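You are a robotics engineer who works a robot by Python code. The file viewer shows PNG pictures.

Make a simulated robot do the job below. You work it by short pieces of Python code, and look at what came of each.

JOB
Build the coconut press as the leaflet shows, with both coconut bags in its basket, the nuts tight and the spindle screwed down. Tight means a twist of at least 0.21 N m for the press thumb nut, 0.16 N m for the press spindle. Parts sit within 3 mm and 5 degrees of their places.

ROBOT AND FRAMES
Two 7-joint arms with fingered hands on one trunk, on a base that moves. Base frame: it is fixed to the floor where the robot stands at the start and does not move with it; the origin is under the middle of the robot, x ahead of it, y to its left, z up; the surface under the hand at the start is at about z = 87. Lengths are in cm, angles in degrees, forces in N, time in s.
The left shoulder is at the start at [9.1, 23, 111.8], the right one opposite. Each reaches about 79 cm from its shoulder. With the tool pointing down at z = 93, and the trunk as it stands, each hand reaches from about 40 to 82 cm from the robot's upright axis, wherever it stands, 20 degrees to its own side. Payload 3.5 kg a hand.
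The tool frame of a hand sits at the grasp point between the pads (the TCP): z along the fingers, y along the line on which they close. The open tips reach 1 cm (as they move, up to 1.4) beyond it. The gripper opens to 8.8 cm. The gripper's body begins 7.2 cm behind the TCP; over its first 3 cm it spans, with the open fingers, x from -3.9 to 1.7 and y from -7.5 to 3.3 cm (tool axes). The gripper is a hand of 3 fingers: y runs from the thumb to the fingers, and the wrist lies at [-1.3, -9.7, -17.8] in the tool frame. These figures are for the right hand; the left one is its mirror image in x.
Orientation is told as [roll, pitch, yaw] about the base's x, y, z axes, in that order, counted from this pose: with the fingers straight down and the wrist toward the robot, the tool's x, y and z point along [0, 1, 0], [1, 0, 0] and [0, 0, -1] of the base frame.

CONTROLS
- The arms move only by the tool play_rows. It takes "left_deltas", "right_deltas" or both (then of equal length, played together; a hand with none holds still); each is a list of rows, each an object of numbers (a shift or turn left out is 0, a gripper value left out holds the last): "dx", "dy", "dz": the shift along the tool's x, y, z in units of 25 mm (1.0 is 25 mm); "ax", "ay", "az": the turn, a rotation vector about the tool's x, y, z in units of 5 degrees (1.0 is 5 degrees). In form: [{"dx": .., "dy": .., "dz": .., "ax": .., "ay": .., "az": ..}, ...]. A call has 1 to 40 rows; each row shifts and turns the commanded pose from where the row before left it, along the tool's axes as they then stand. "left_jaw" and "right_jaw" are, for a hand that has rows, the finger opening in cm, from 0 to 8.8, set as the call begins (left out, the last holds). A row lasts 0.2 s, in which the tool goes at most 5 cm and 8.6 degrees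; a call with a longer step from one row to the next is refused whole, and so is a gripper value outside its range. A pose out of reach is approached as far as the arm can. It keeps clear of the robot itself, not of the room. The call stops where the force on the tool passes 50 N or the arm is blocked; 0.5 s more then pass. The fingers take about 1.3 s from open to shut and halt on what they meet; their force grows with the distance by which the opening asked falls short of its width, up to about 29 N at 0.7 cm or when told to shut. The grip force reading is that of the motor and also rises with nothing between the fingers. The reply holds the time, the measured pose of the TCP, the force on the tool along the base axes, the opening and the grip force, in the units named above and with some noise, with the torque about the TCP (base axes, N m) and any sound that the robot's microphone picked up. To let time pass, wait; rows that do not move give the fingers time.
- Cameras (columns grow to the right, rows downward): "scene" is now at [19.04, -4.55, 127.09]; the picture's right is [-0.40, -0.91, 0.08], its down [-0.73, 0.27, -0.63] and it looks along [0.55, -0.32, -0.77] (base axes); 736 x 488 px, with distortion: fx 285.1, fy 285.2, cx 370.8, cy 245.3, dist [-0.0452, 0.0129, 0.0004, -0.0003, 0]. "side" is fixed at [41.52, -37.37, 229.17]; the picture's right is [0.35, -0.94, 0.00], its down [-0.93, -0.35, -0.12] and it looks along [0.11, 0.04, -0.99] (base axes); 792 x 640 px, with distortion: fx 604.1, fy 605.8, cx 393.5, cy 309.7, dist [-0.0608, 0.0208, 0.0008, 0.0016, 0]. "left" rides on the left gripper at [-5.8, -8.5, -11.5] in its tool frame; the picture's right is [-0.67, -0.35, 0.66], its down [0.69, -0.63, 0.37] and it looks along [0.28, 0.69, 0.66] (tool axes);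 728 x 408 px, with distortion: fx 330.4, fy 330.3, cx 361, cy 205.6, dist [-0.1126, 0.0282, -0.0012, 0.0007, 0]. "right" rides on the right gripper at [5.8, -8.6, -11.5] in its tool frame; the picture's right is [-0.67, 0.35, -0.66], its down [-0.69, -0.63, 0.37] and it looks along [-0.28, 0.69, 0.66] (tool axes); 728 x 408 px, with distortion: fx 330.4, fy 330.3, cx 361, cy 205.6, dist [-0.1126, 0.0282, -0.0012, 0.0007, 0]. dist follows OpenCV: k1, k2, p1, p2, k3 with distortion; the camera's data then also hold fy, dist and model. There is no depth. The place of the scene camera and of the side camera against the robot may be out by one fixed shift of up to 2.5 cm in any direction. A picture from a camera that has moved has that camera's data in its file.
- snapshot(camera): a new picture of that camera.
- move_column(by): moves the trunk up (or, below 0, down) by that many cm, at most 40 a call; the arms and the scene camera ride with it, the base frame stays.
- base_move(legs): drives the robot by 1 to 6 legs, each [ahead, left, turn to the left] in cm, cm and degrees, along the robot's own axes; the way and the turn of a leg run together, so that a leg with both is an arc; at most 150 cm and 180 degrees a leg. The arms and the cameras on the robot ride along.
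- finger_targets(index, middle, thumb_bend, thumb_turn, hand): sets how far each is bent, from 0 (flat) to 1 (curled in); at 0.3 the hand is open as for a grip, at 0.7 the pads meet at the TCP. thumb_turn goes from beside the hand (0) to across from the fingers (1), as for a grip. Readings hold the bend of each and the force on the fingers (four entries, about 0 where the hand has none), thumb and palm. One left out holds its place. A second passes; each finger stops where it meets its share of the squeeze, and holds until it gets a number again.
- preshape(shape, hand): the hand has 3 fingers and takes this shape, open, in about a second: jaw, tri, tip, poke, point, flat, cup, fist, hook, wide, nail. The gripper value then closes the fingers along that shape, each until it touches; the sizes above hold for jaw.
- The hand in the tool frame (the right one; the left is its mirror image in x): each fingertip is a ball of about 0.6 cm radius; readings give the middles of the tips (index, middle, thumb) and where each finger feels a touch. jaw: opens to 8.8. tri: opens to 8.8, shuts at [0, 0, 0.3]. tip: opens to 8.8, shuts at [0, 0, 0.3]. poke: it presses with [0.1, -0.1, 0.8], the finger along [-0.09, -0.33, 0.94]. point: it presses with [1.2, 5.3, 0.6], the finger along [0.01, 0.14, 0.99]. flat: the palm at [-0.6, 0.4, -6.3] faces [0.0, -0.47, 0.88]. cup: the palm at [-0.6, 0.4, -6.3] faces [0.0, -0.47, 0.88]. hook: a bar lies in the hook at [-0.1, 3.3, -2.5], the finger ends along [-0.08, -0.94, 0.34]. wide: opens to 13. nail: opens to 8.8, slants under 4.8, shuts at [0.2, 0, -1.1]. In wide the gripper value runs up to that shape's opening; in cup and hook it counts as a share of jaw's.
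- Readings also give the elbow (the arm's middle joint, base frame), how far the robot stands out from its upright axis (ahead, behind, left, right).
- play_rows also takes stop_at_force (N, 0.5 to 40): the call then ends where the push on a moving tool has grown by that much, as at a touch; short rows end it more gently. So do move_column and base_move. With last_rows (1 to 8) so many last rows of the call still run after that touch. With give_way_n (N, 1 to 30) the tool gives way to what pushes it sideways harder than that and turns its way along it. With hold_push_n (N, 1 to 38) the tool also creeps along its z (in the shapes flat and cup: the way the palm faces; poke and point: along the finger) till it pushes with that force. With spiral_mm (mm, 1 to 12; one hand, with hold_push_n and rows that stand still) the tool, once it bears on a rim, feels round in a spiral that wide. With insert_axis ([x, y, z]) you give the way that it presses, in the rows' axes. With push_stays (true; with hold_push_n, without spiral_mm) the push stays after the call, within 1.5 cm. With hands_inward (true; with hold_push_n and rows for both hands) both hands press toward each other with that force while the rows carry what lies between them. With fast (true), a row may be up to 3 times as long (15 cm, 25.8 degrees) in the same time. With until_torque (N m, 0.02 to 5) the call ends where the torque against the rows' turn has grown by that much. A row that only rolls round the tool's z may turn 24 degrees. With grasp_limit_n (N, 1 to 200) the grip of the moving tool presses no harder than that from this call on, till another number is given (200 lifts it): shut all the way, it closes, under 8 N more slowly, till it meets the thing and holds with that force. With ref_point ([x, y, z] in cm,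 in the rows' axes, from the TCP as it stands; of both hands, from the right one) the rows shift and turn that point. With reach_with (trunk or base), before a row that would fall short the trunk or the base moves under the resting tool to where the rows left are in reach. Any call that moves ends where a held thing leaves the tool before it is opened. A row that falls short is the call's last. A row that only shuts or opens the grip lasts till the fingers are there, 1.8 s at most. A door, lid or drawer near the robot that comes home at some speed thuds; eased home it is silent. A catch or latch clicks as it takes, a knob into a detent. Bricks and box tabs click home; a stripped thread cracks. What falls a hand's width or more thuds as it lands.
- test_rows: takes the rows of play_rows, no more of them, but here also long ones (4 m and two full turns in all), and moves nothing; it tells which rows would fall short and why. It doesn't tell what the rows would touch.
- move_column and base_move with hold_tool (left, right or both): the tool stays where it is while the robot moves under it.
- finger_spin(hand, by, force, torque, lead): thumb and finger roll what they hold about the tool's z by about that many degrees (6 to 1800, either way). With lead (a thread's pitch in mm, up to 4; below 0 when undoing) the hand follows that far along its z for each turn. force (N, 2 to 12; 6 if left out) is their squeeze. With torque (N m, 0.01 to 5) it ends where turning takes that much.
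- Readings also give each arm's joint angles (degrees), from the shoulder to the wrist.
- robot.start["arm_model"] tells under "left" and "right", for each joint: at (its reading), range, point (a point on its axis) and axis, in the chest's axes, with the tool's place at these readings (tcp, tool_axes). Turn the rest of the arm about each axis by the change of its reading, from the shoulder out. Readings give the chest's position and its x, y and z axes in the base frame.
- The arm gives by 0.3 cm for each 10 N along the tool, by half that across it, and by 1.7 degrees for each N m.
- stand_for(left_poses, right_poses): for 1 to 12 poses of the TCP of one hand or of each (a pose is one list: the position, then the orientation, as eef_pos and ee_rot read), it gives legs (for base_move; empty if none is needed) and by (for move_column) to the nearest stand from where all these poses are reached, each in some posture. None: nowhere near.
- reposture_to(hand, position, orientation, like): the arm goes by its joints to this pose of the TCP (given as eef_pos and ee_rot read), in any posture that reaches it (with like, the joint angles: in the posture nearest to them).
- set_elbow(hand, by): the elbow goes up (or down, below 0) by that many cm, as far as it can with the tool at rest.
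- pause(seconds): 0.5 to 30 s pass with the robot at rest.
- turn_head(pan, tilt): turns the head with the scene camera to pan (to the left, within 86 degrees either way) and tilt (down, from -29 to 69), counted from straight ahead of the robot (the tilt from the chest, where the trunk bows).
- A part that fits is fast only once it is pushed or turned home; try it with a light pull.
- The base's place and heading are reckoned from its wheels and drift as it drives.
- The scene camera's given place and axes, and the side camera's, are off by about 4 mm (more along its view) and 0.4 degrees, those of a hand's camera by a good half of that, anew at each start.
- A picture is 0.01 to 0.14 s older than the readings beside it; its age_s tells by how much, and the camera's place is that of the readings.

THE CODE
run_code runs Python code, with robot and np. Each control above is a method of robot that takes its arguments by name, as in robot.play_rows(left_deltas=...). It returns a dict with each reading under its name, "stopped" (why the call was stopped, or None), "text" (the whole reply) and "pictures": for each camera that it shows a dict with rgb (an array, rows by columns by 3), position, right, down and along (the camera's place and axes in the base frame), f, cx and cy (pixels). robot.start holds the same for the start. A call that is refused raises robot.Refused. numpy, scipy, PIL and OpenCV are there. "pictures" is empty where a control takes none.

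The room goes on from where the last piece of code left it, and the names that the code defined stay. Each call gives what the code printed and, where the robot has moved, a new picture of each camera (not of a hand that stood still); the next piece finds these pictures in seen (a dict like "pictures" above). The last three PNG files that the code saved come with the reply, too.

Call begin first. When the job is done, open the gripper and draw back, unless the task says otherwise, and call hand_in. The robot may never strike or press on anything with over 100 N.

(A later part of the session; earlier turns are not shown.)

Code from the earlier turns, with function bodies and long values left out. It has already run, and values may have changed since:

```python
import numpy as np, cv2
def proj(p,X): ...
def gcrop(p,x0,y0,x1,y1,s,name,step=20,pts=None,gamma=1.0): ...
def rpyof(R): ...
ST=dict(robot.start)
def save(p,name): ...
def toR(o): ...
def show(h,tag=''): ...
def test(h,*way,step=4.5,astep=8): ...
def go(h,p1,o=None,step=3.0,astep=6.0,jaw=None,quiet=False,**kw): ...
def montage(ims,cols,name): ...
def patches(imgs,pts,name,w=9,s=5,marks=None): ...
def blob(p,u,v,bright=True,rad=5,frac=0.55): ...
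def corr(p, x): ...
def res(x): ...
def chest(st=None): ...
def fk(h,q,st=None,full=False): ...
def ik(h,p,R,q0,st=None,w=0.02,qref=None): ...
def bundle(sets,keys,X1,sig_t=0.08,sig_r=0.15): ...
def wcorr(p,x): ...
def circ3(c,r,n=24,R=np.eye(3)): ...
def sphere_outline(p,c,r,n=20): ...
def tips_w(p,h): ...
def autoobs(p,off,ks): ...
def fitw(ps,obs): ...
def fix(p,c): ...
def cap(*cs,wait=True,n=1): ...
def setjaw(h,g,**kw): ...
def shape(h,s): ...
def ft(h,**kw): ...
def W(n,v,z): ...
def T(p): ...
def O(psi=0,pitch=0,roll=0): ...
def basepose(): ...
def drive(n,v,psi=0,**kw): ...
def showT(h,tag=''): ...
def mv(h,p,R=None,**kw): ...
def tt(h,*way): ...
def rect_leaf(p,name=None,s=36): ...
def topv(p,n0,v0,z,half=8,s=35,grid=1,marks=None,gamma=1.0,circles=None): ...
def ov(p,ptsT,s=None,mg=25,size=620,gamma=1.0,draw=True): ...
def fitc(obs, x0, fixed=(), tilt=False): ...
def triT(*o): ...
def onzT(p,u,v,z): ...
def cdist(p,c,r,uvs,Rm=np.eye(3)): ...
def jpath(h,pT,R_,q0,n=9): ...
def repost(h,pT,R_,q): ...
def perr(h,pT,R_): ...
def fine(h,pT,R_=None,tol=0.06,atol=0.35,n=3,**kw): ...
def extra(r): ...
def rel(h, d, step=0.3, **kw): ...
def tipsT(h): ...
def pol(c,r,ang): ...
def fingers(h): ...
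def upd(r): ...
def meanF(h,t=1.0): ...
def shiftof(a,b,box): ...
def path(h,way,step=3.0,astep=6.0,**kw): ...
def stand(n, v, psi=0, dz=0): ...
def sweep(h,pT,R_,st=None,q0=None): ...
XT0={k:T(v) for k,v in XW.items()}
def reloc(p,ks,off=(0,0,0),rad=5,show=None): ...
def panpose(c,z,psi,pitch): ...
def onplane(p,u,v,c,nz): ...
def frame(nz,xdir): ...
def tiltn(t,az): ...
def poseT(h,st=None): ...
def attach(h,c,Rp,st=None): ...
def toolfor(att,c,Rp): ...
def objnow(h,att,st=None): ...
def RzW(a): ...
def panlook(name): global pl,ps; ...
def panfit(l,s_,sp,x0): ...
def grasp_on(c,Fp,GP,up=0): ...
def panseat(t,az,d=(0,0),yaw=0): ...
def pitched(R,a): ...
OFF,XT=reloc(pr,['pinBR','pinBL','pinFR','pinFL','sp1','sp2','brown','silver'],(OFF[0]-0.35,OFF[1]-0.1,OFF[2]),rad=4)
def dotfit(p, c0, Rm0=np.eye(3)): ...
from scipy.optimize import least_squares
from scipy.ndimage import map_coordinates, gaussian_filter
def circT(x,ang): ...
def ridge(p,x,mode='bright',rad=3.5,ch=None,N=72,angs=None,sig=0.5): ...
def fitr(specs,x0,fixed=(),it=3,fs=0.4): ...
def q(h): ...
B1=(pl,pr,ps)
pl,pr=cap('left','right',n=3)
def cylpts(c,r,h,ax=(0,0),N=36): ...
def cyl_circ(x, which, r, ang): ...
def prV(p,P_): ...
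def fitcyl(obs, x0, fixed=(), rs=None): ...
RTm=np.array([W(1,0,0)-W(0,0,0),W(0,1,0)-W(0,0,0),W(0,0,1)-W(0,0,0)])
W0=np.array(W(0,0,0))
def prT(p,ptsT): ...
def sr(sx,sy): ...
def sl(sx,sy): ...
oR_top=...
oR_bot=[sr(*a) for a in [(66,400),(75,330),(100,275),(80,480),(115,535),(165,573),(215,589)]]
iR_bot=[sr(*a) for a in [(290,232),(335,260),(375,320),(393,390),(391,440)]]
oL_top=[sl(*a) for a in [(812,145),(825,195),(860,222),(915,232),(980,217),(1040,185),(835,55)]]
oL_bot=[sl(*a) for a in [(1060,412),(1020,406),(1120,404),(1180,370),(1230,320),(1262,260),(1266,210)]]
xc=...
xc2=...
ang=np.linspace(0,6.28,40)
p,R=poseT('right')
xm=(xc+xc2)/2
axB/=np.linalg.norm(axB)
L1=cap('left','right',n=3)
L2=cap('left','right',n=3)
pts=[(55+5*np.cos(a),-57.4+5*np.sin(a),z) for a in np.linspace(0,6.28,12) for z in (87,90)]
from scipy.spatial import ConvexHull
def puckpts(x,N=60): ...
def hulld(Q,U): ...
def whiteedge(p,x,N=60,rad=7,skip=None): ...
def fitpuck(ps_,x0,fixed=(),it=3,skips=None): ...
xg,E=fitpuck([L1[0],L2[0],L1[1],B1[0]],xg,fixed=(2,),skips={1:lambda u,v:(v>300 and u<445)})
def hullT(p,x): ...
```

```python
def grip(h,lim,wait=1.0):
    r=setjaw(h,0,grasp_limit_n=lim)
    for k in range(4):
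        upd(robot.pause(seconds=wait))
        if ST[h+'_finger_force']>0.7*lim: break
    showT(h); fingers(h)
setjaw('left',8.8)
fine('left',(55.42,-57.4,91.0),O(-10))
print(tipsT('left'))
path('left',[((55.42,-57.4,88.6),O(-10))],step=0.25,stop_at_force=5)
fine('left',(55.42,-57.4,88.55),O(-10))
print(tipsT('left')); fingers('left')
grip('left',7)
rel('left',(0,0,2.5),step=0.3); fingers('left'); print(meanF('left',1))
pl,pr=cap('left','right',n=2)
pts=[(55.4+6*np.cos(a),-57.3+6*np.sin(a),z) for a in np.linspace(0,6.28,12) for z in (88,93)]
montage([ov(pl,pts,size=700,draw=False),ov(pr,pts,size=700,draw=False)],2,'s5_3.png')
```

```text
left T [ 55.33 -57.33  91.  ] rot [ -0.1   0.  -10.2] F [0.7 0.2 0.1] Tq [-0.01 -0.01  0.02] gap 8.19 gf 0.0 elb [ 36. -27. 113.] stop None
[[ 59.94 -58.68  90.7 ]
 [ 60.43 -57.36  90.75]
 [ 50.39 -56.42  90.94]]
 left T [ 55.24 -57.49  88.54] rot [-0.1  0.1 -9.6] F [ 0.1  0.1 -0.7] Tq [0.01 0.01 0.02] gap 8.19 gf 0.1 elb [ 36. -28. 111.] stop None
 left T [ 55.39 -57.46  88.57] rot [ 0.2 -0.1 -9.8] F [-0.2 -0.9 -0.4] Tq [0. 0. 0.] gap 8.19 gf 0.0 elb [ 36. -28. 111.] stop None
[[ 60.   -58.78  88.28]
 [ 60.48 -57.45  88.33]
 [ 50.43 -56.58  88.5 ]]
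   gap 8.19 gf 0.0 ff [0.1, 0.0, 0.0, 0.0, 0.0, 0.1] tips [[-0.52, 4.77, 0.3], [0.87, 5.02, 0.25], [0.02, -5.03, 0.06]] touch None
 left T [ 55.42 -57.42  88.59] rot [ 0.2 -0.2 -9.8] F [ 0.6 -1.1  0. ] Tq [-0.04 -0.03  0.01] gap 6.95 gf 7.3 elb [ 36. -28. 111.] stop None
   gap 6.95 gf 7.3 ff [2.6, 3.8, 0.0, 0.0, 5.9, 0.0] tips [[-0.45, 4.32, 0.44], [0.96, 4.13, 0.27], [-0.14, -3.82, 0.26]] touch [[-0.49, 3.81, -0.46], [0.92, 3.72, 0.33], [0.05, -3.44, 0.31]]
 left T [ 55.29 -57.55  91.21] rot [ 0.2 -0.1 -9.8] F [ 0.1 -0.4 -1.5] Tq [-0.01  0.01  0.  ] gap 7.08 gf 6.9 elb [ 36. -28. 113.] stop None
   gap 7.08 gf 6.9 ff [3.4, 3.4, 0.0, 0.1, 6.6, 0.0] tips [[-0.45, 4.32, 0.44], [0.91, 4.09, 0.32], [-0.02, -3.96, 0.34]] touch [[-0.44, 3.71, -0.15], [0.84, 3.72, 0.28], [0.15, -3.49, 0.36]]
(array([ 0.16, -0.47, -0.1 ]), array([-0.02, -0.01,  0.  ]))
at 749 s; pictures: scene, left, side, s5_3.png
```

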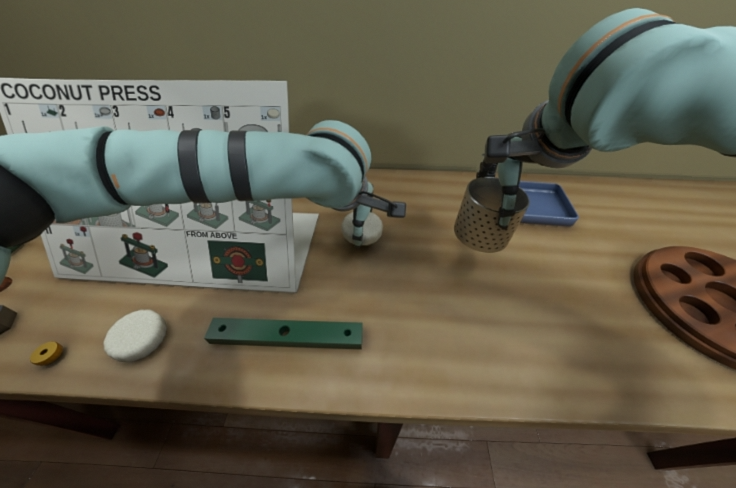

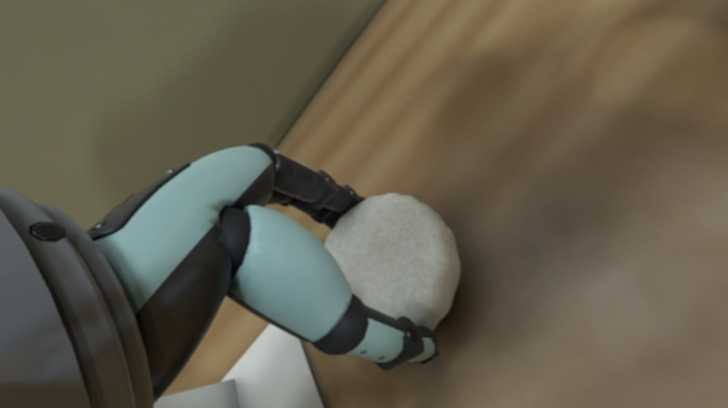

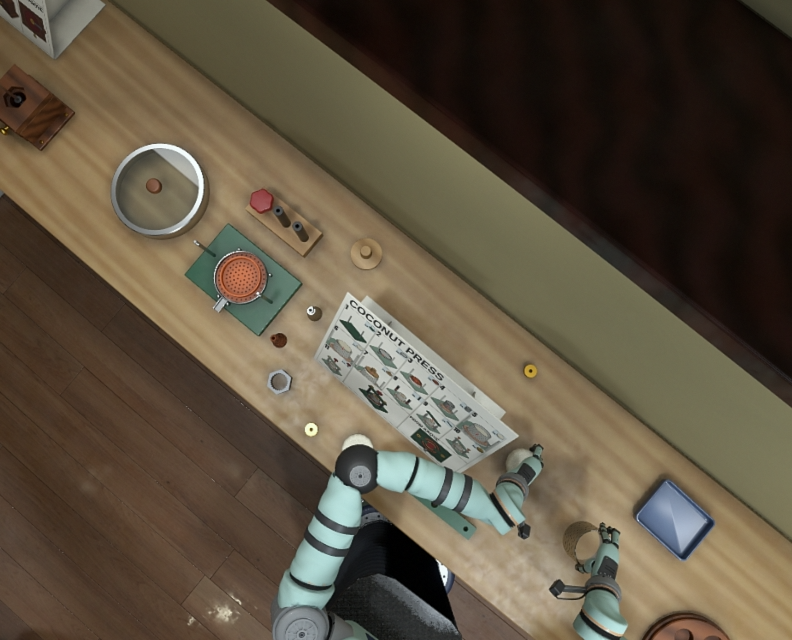

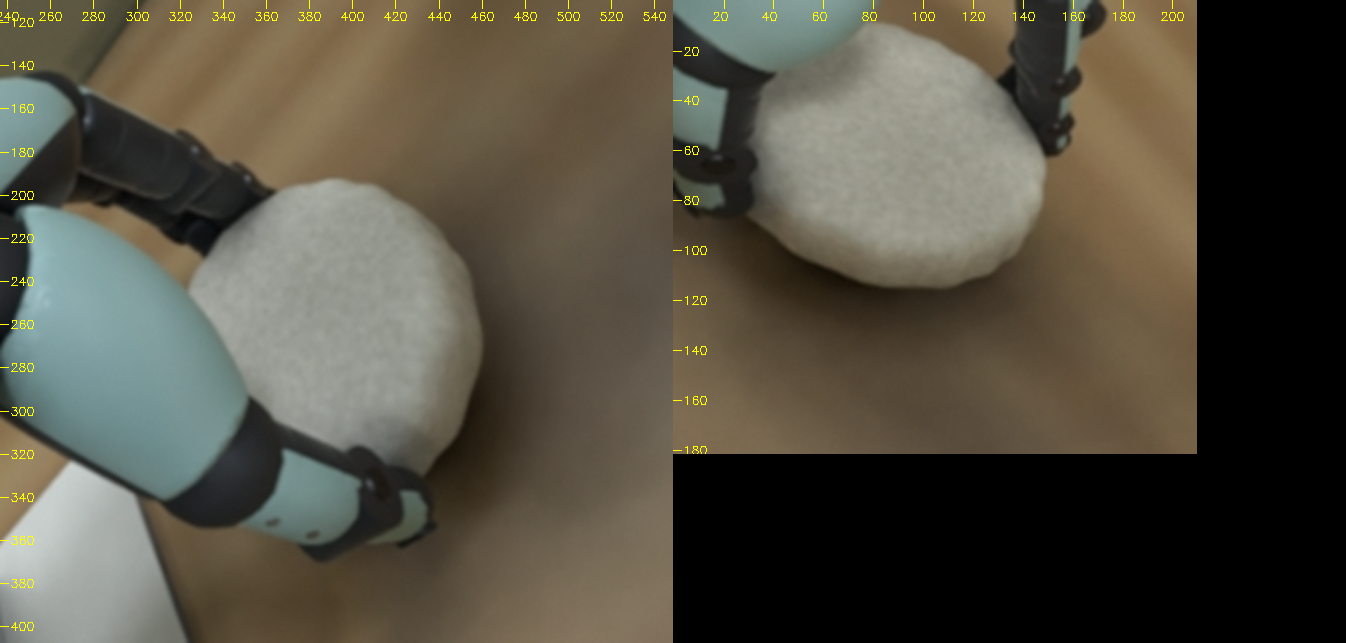

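```python
print(tt('left',((54,-57.5,100),O(-10)),((40,-52,104),O(-12))), tt('right',((42,-78,106),O(8))))
path('left',[((54,-57.5,100),O(-10)),((40,-52,104),O(-12))],step=1.5)
path('right',[((42,-78,106),O(8))],step=1.2)
print(q('left'),q('right'))
drive(-10,-58,0,stop_at_force=12)
drive(-10,17,-1.5,stop_at_force=12)
fingers('left');fingers('right')
upd(robot.turn_head(pan=0,tilt=35))
```

```text
every row is in reach every row is in reach
 left T [ 40.03 -51.81 103.97] rot [ -0.1  -0.2 -11.7] F [ 0.9 -0.9 -0.9] Tq [ 0.03  0.02 -0.01] gap 7.09 gf 7.0 elb [ 29. -20. 124.] stop None
 right T [ 41.75 -77.92 105.71] rot [ 0.1 -0.4  8. ] F [ 0.4 -0.1 -0.8] Tq [-0.03 -0.01 -0.01] gap 8.59 gf 11.0 elb [  20. -107.  121.] stop None
[120.  64. -76. 132. 108. -96. 115.] [111.  88. -70. 134. 111. -90.  93.]
base [ -9.65 -57.88   0.1 ] stop None out [51.2, 26.1, 44.9, 54.7]
base [-8.52 14.33 -2.4 ] stop None out [51.1, 26.0, 44.9, 54.7]
   gap 7.17 gf 7.2 ff [3.0, 3.5, 0.1, 0.1, 6.2, 0.0] tips [[-0.45, 4.32, 0.44], [0.97, 4.02, 0.34], [0.01, -3.95, 0.27]] touch [[-0.41, 3.7, -0.2], [0.9, 3.62, 0.36], [0.0, -3.58, 0.26]]
   gap 8.66 gf 11.0 ff [12.3, 3.8, 0.1, 0.1, 16.1, 0.0] tips [[0.58, 4.63, 0.3], [-0.81, 4.08, 0.4], [-0.05, -5.01, 0.02]] touch [[0.53, 3.69, -1.0], [-0.77, 3.75, 0.41], [0.04, -4.56, -1.2]]
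at 774 s; pictures: scene, right, left, side
```

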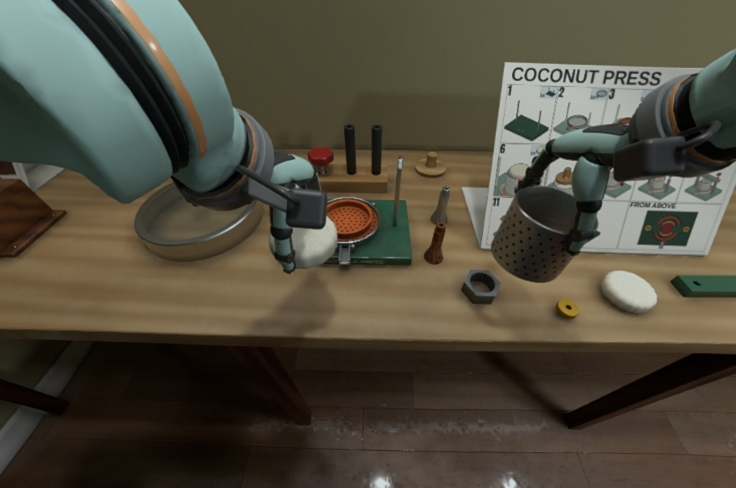

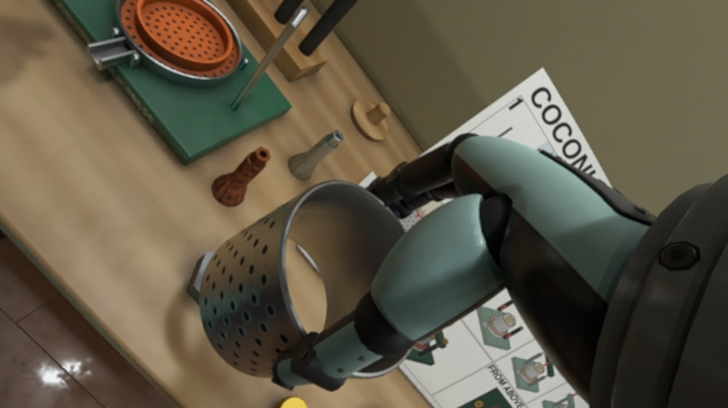

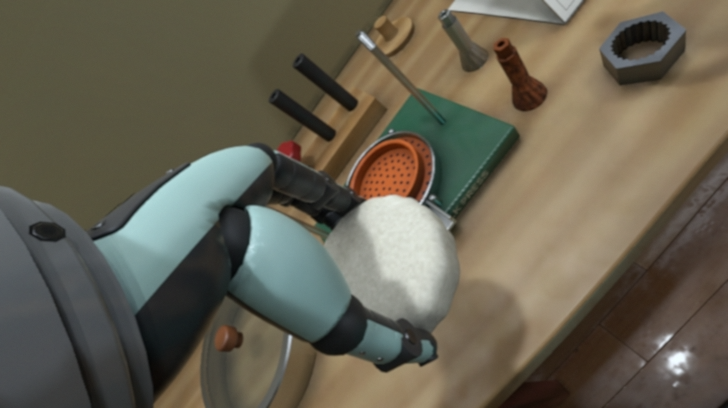

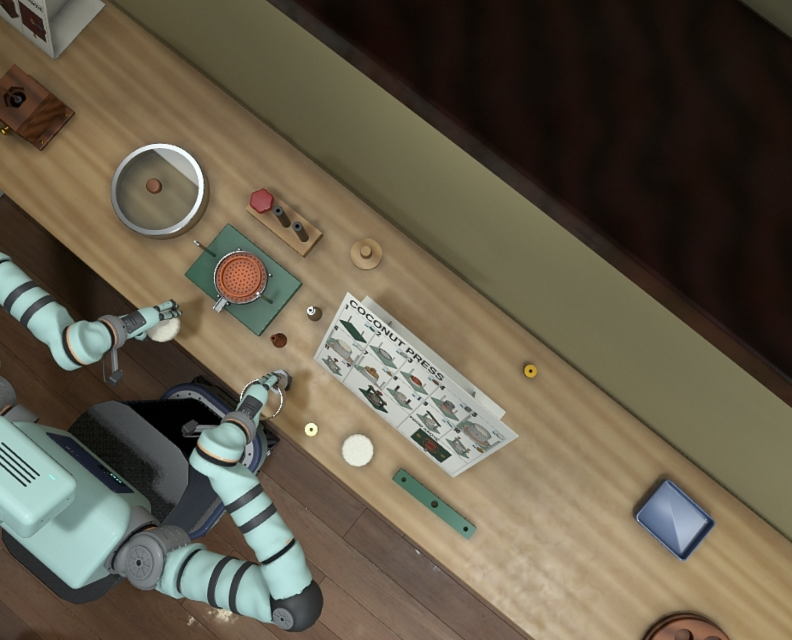

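```python
pl,pr,ps=cap('left','right','scene',n=2)
PIV=np.array([48.41,19.0,0])
def xf(o,X):
    X=np.asarray(X,float); t=np.radians(o[2]); d=X-PIV
    return np.stack([PIV[0]+o[0]+np.cos(t)*d[...,0]-np.sin(t)*d[...,1],PIV[1]+o[1]+np.sin(t)*d[...,0]+np.cos(t)*d[...,1],X[...,2]],-1)
print(np.round(xf(OFF,XT0['sp1']),2),XT['sp1'])
def loc(obs,o0=(0,0,0)):
    def res(o): return np.concatenate([prT(p,[xf(o,XT0[k])])[0]-np.array([u,v]) for p,k,u,v in obs])
    s=least_squares(res,o0,loss='soft_l1'); print('loc',np.round(s.x,2),np.round(np.linalg.norm(s.fun.reshape(-1,2),axis=1),1)); return s.x
o=loc([(pl,'sp1',275,97),(pl,'sp2',299,61),(pl,'postR',361,36),(pl,'brown',501,44),(pl,'silver',444,15),(pr,'postR',304,10),(pr,'brown',261,154),(pr,'silver',337,136)])
o1,_=reloc(pl,['sp1','sp2','brown','silver'],o); o2,_=reloc(pr,['brown','silver','pinBR','pinFR'],o)
print(np.round(xf(o,[48.41,19,0]),2))
```

```text
[ 66.72  16.94 100.38] [ 66.72  16.94 100.38]
loc [ 3.78 -2.59 -2.83] [2.  1.8 3.8 1.2 0.6 2.7 1.2 0.2]
reloc [ 2.85 -2.55 -1.37] {'sp1': np.float64(4.7), 'sp2': np.float64(4.3), 'brown': np.float64(7.4), 'silver': np.float64(4.9)}
reloc [ 4.02 -2.58 -2.83] {'brown': np.float64(0.2), 'silver': np.float64(0.3), 'pinBR': np.float64(0.5), 'pinFR': np.float64(0.1)}
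[52.19 16.41  0.  ]
at 775 s; pictures: scene, side
```

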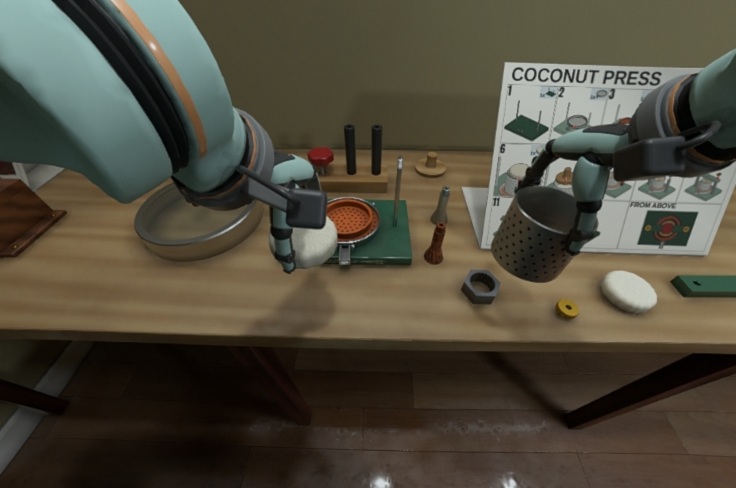

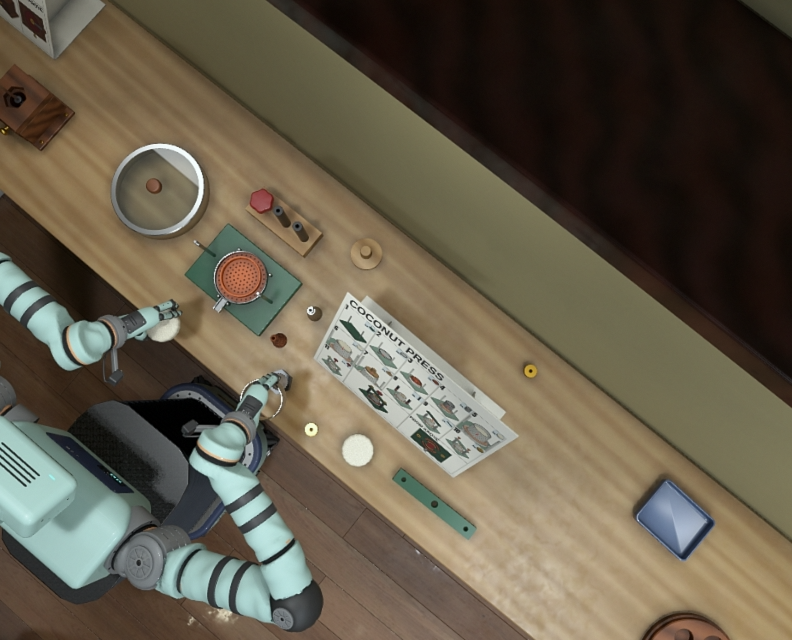

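```python
OFF=np.array([3.95,-2.58,-2.83]); XT={k:xf(OFF,v) for k,v in XT0.items()}; PC_=xf(OFF,[48.41,19,0])[:2]
wl=[((40,34,107),O(-25,5)),((47,34,107),O(-30,10))]
wr=[((36,14,104),O(5)),((PC_[0],PC_[1],101),O(5))]
print(tt('left',*wl),tt('right',*wr))
path('left',wl,step=1.5,astep=3)
path('right',wr[:1],step=1.2,astep=3)
pl,pr=cap('left','right',n=3); V0=(pl,pr)
xs=fitr([(pl,dict(mode='bright',N=48,ch=(1,0,0),rad=4)),(pr,dict(mode='bright',N=48,ch=(1,0,0),rad=4))],(PC_[0]-0.1,PC_[1],91.48,4.52))
ang=np.linspace(0,6.28,40); pts=circT(xs,ang)
montage([ov(pl,pts,size=600,mg=40),ov(pr,pts,size=600,mg=40)],2,'s4_5.png')
```

```text
every row is in reach right hand would fall short: row 6, 7, 8, 9 (row 6: the arm would meet the other arm; short by 3.3 cm and 0.0 degrees; another posture of the arm reaches the last pose; with reach_with the robot looks for a place from which the rows are in reach)
 left T [ 46.98  33.94 106.97] rot [  0.2   9.9 -29.9] F [ 0.7 -1.  -0.2] Tq [-0.    0.01 -0.04] gap 7.2 gf 6.8 elb [ 22.  58. 119.] stop None
 right T [ 35.89  13.8  104.06] rot [-0.1 -0.1  4.9] F [-0.2  0.3 -0.4] Tq [0.01 0.   0.02] gap 8.66 gf 10.9 elb [ 26. -17. 125.] stop None
fit [52.49 16.36 91.32  4.54] n [48, 32] med 0.15
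at 784 s; pictures: scene, right, left, side, s4_5.png
```

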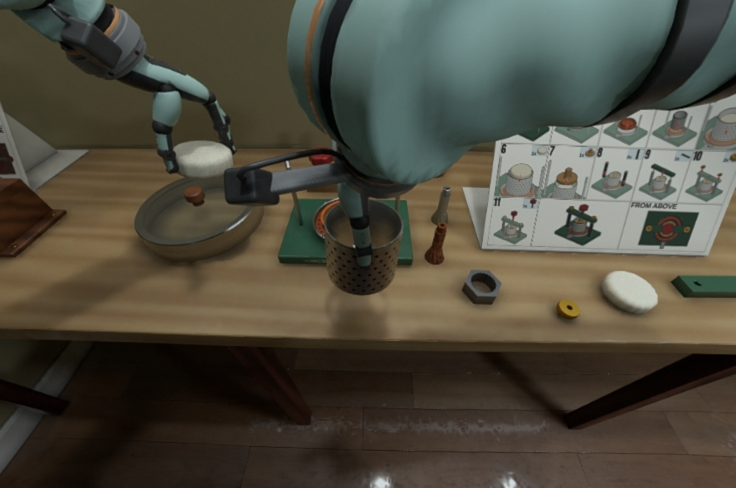

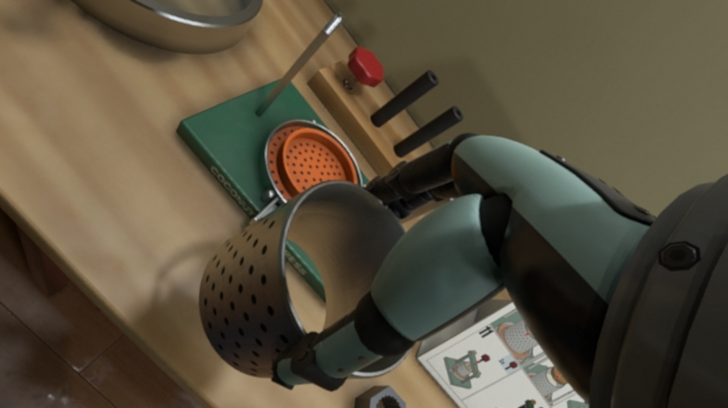

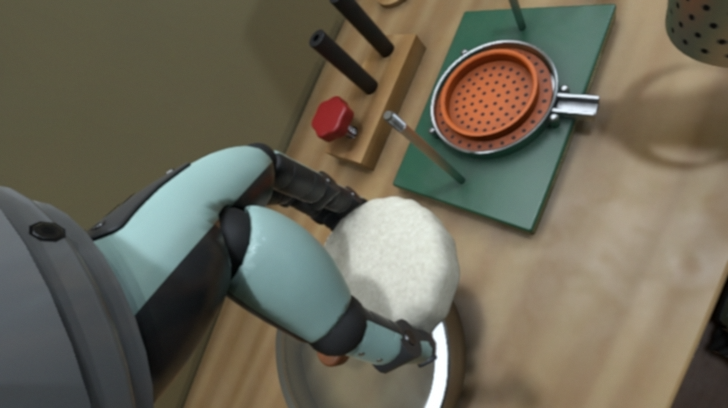

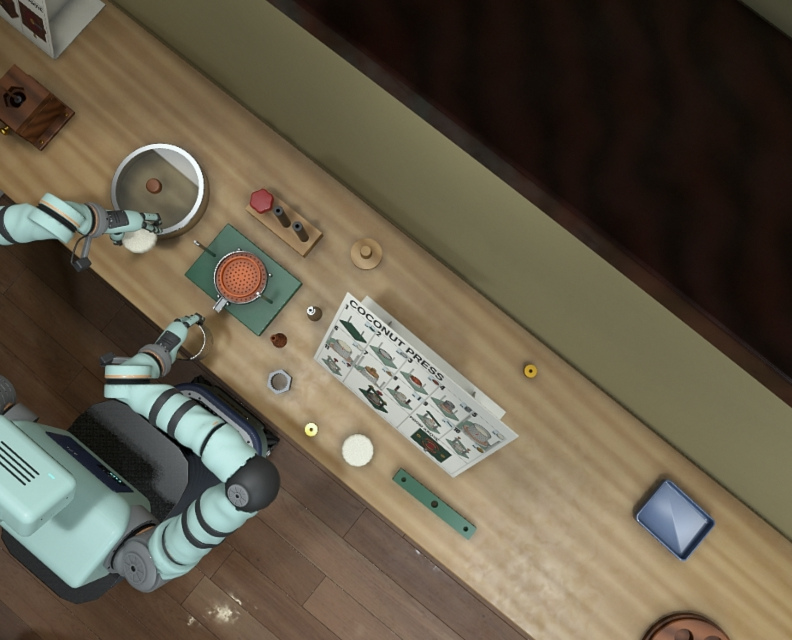

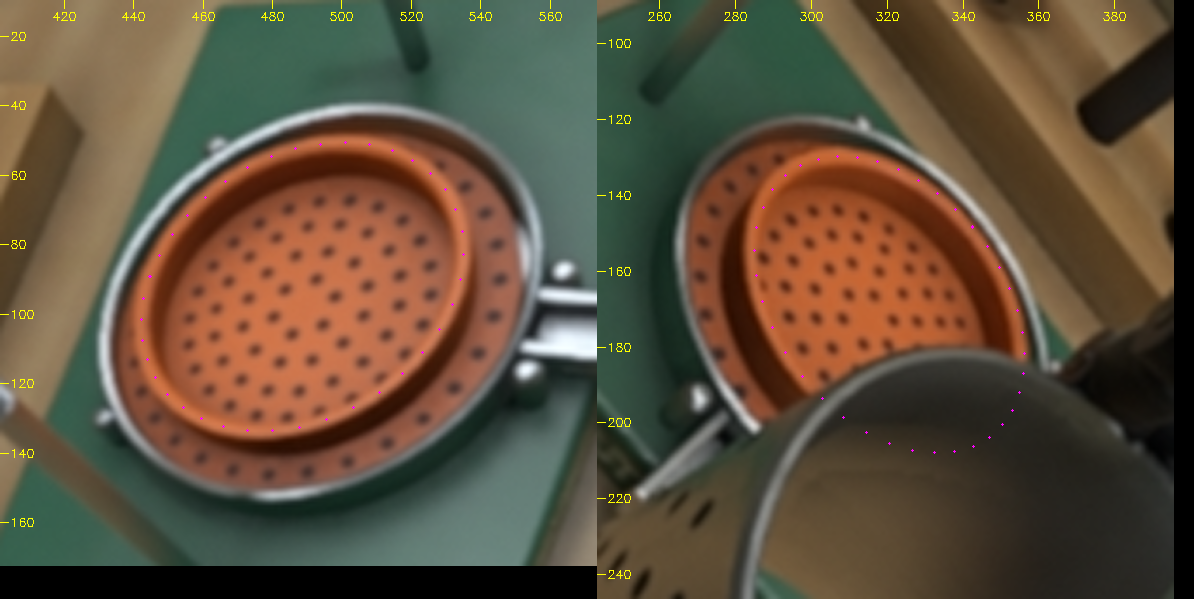

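```python
RG=np.array([52.4,16.38])
print(tt('right',((46,16,101),O(5)),((52.9,16.4,100),O(5))))
path('right',[((46,16,101),O(5)),((52.9,16.4,100),O(5))],step=1.0)
fingers('right')
pl,pr=cap('left','right',n=3)
p,R=poseT('right')
x0=[*(p+np.array([-0.5,-0.3,1.0])),0,-2,7.3,-0.05]
def cp(x,ang=np.linspace(0,6.28,40)): return list(cyl_circ(x,0,4.2+x[6],ang))+list(cyl_circ(x,1,4.2+x[6],ang))
A=gcrop(pr,170,160,450,408,4,'s4_6r.png',pts=None); B=gcrop(pl,380,0,570,170,6,'s4_6l.png')
```

```text
every row is in reach
 right T [53.02 16.77 99.84] rot [-0.2  0.1  5.4] F [-0.5 -0.6 -1.5] Tq [ 0.04 -0.02 -0.02] gap 8.66 gf 11.1 elb [ 30. -11. 117.] stop None
   gap 8.66 gf 11.1 ff [11.4, 3.8, 0.0, 0.1, 15.3, 0.0] tips [[0.51, 4.57, 0.42], [-0.81, 4.08, 0.4], [0.05, -4.84, 0.1]] touch [[0.53, 3.64, -1.09], [-0.8, 3.69, 0.43], [0.05, -4.63, -1.24]]
at 788 s; pictures: scene, right, side, s4_6r.png, s4_6l.png
```

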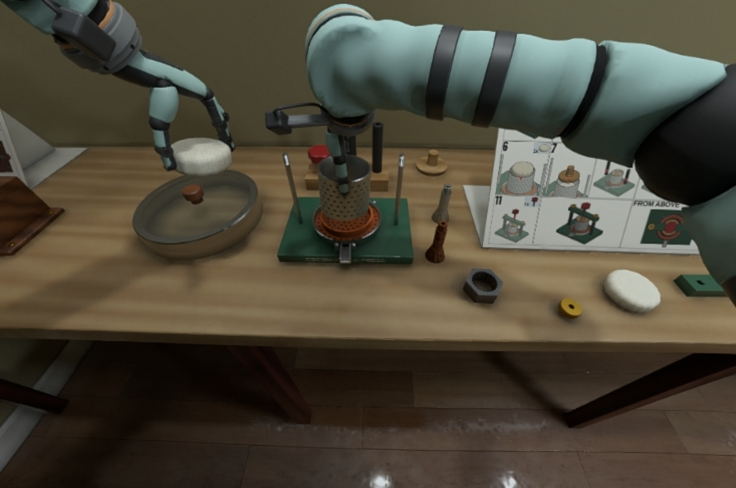

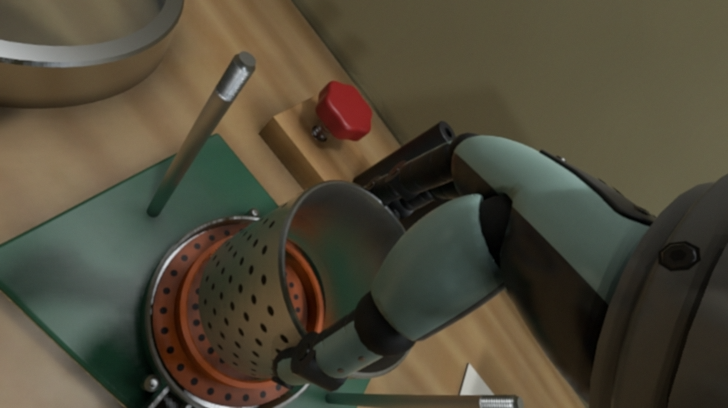

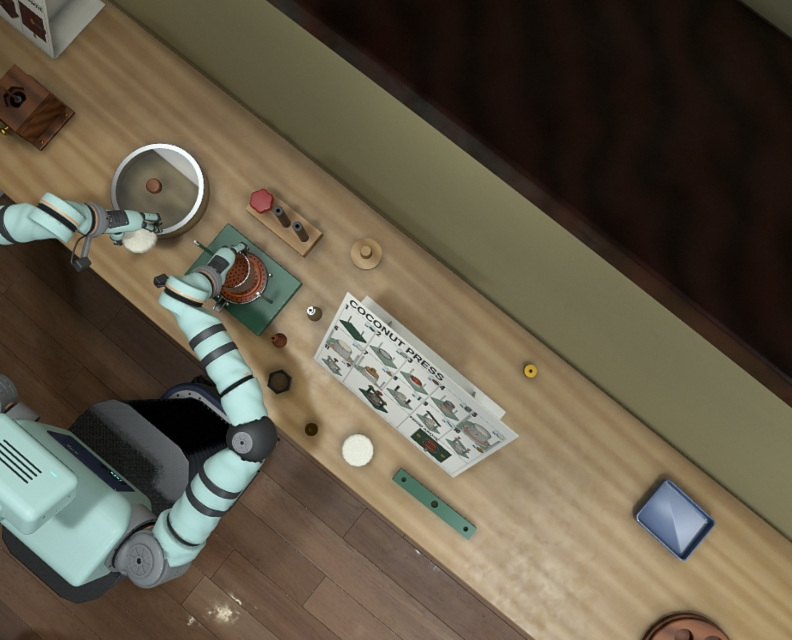

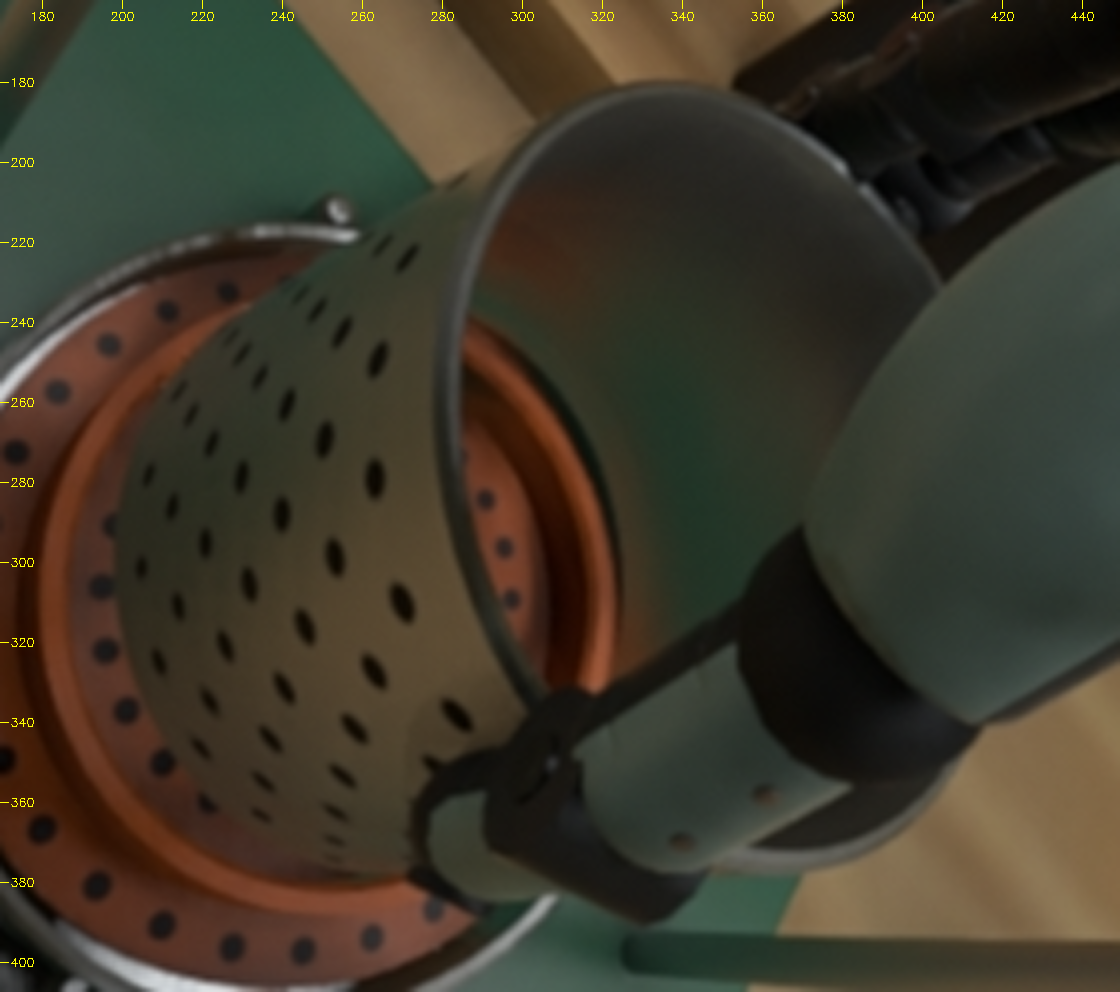

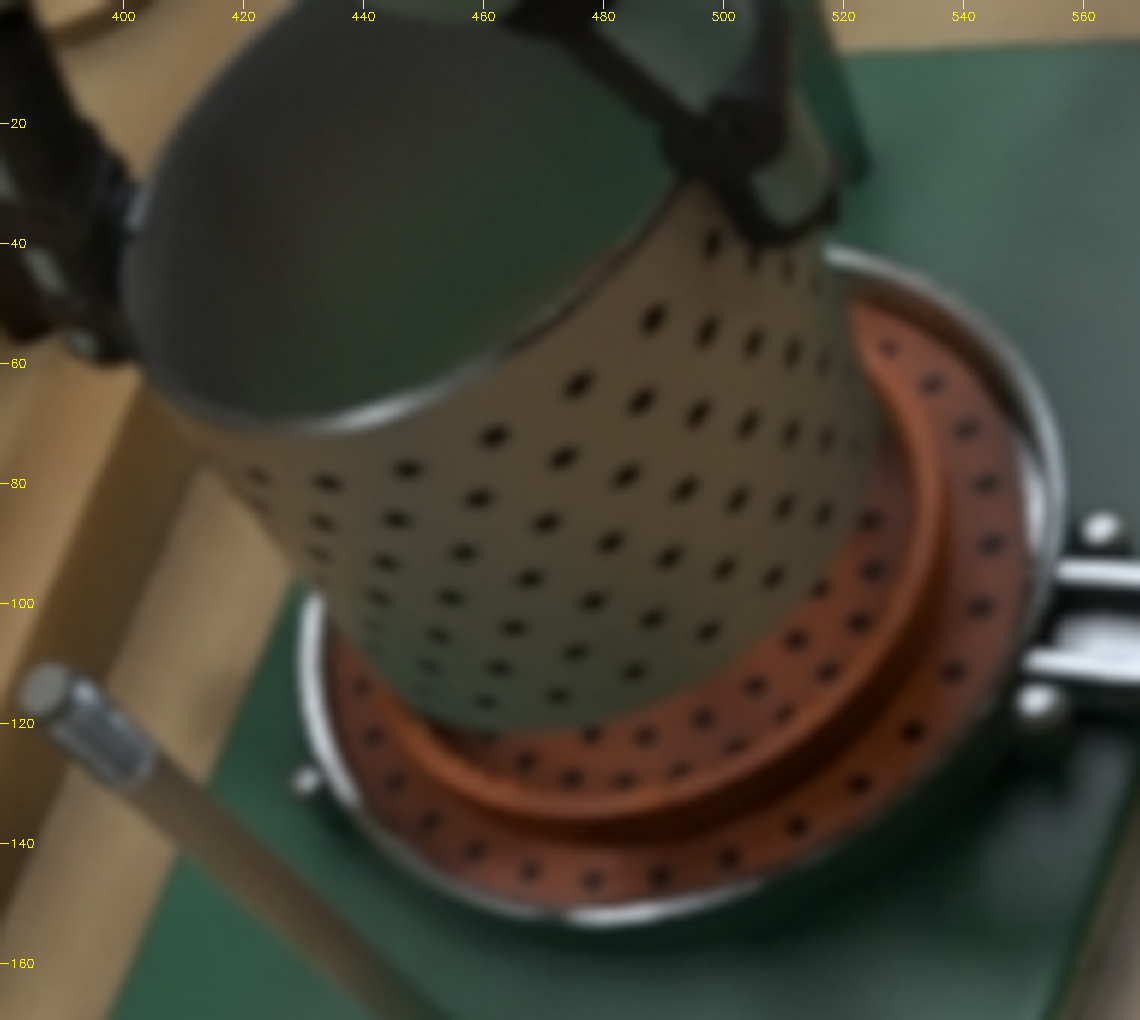

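```python
def sr(sx,sy): return (170+sx/4-0.5,160+sy/4-0.5)
def sl(sx,sy): return (380+sx/6-0.5,sy/6-0.5)
oR_top=[sr(*a) for a in [(670,81),(610,90),(545,122),(480,200),(443,300),(433,400),(443,510),(480,630),(520,695),(780,873),(850,860),(920,810),(740,93),(830,150)]]
oR_bot=[sr(*a) for a in [(114,570),(122,480),(155,400),(123,650),(160,745),(210,810),(280,860),(360,875)]]
iR_bot=[sr(*a) for a in [(490,315),(550,375),(600,470),(622,570),(618,660)]]
oL_top=[sl(*a) for a in [(121,280),(145,365),(205,415),(300,437),(400,420),(500,368),(590,295),(660,220),(160,145),(230,55)]]
oL_bot=[sl(*a) for a in [(500,734),(600,724),(700,683),(780,622),(850,535),(878,450),(440,720)]]
xc=fitcyl([(pr,0,4.2,oR_top),(pr,1,4.2,oR_bot),(pr,1,4.0,iR_bot),(pl,0,4.2,oL_top),(pl,1,4.2,oL_bot)],x0)
xc2=fitcyl([(pr,0,4.2,oR_top),(pr,1,4.2,oR_bot),(pr,1,4.0,iR_bot)],x0,fixed=(5,6))
xc3=fitcyl([(pl,0,4.2,oL_top),(pl,1,4.2,oL_bot)],x0,fixed=(5,6))
for x in (xc,xc2,xc3): print('bottom',np.round(cyl_circ(x,1,0,np.array([0.]))[0],2))
kw=dict(mode='bright',ch=(1,0,0),rad=5)
xs=fitr([(pl,dict(angs=np.arange(70,240,6),**kw)),(pr,dict(angs=list(np.arange(85,225,6))+list(np.arange(-50,10,6)),**kw))],(52.4,16.38,91.45,4.54))
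xs=fitr([(pr,dict(angs=list(np.arange(85,225,6))+list(np.arange(-50,10,6)),**kw))],(52.4,16.38,91.45,4.54),fixed=(2,))
xs=fitr([(pl,dict(angs=np.arange(70,240,6),**kw))],(52.4,16.38,91.45,4.54),fixed=(2,3))
print(p)
```

```text
cyl [ 52.6   16.12 100.7    2.69  -3.2    7.38   0.05] rms 0.78
cyl [ 52.4   16.25 100.96   2.58  -2.97   7.3   -0.05] rms 0.84
cyl [ 52.28  16.41 101.06   2.01  -3.09   7.3   -0.05] rms 0.61
bottom [52.25 16.53 93.34]
bottom [52.08 16.63 93.68]
bottom [52.02 16.8  93.77]
fit [52.39 16.25 91.21  4.61] n [29, 34] med 0.18
fit [52.29 16.32 91.45  4.55] n [34] med 0.27
fit [52.23 16.4  91.45  4.54] n [29] med 0.19
[53.02 16.76 99.84]
at 788 s; pictures: none, as the robot has not moved
```

```python
from scipy.spatial.transform import Rotation as Ro
RTw=RTm.T  # T->world rotation
def axof(a,b): 
    v=np.array([np.tan(np.radians(a)),np.tan(np.radians(b)),1.0]); return v/np.linalg.norm(v)
def rot_to(a,b=(0,0,1)):
    a=np.array(a,float);b=np.array(b,float); c=np.cross(a,b); s=np.linalg.norm(c)
    return np.eye(3) if s<1e-9 else Ro.from_rotvec(c/s*np.arctan2(s,a@b)).as_matrix()
def hold(h,B,ax,st=None):
    p,R=poseT(h) if st is None else poseT(h,st)
    return dict(B=R.T@(np.array(B)-p),ax=R.T@np.array(ax),R=R.copy())
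def place(H,target,yaw=0):
    Rn=Ro.from_euler('z',yaw,degrees=True).as_matrix()@rot_to(H['R']@H['ax'])@H['R']
    return np.array(target,float)-Rn@H['B'], RTw@Rn
def where(h,H):
    p,R=poseT(h); a=R@H['ax']; return np.round(p+R@H['B'],2),np.round(np.degrees(np.arctan(a[:2]/a[2])),1)
HB=hold('right',(52.1,16.65,93.65),axof(2.5,-3.1))
RG=np.array([52.29,16.33])
pT,Rw=place(HB,(RG[0],RG[1],92.1))
print(pT,rpyof(Rw))
path('right',[place(HB,(RG[0],RG[1],93.0))],step=0.3,astep=0.8)
fine('right',pT,Rw); print(where('right',HB))
pl,pr=cap('left','right',n=3)
A=gcrop(pr,150,160,450,408,4,'s4_7r.png',pts=None); B=gcrop(pl,380,0,570,170,6,'s4_7l.png')
```

```text
[52.94 16.77 98.31] [ -3.52  -2.1  -12.84]
 right T [52.83 16.7  99.21] rot [-3.4 -1.9  5.4] F [ 0.8  0.2 -1.8] Tq [ 0.01 -0.01  0.02] gap 8.66 gf 10.7 elb [ 30. -11. 117.] stop None
 right T [52.95 16.87 98.31] rot [-3.5 -1.8  5.3] F [ 0.5 -0.5 -1.2] Tq [-0.02 -0.02 -0.02] gap 8.66 gf 11.5 elb [ 30. -10. 117.] stop None
(array([52.27, 16.43, 92.1 ]), array([0.3, 0. ]))
at 793 s; pictures: scene, right, side, s4_7r.png, s4_7l.png
```

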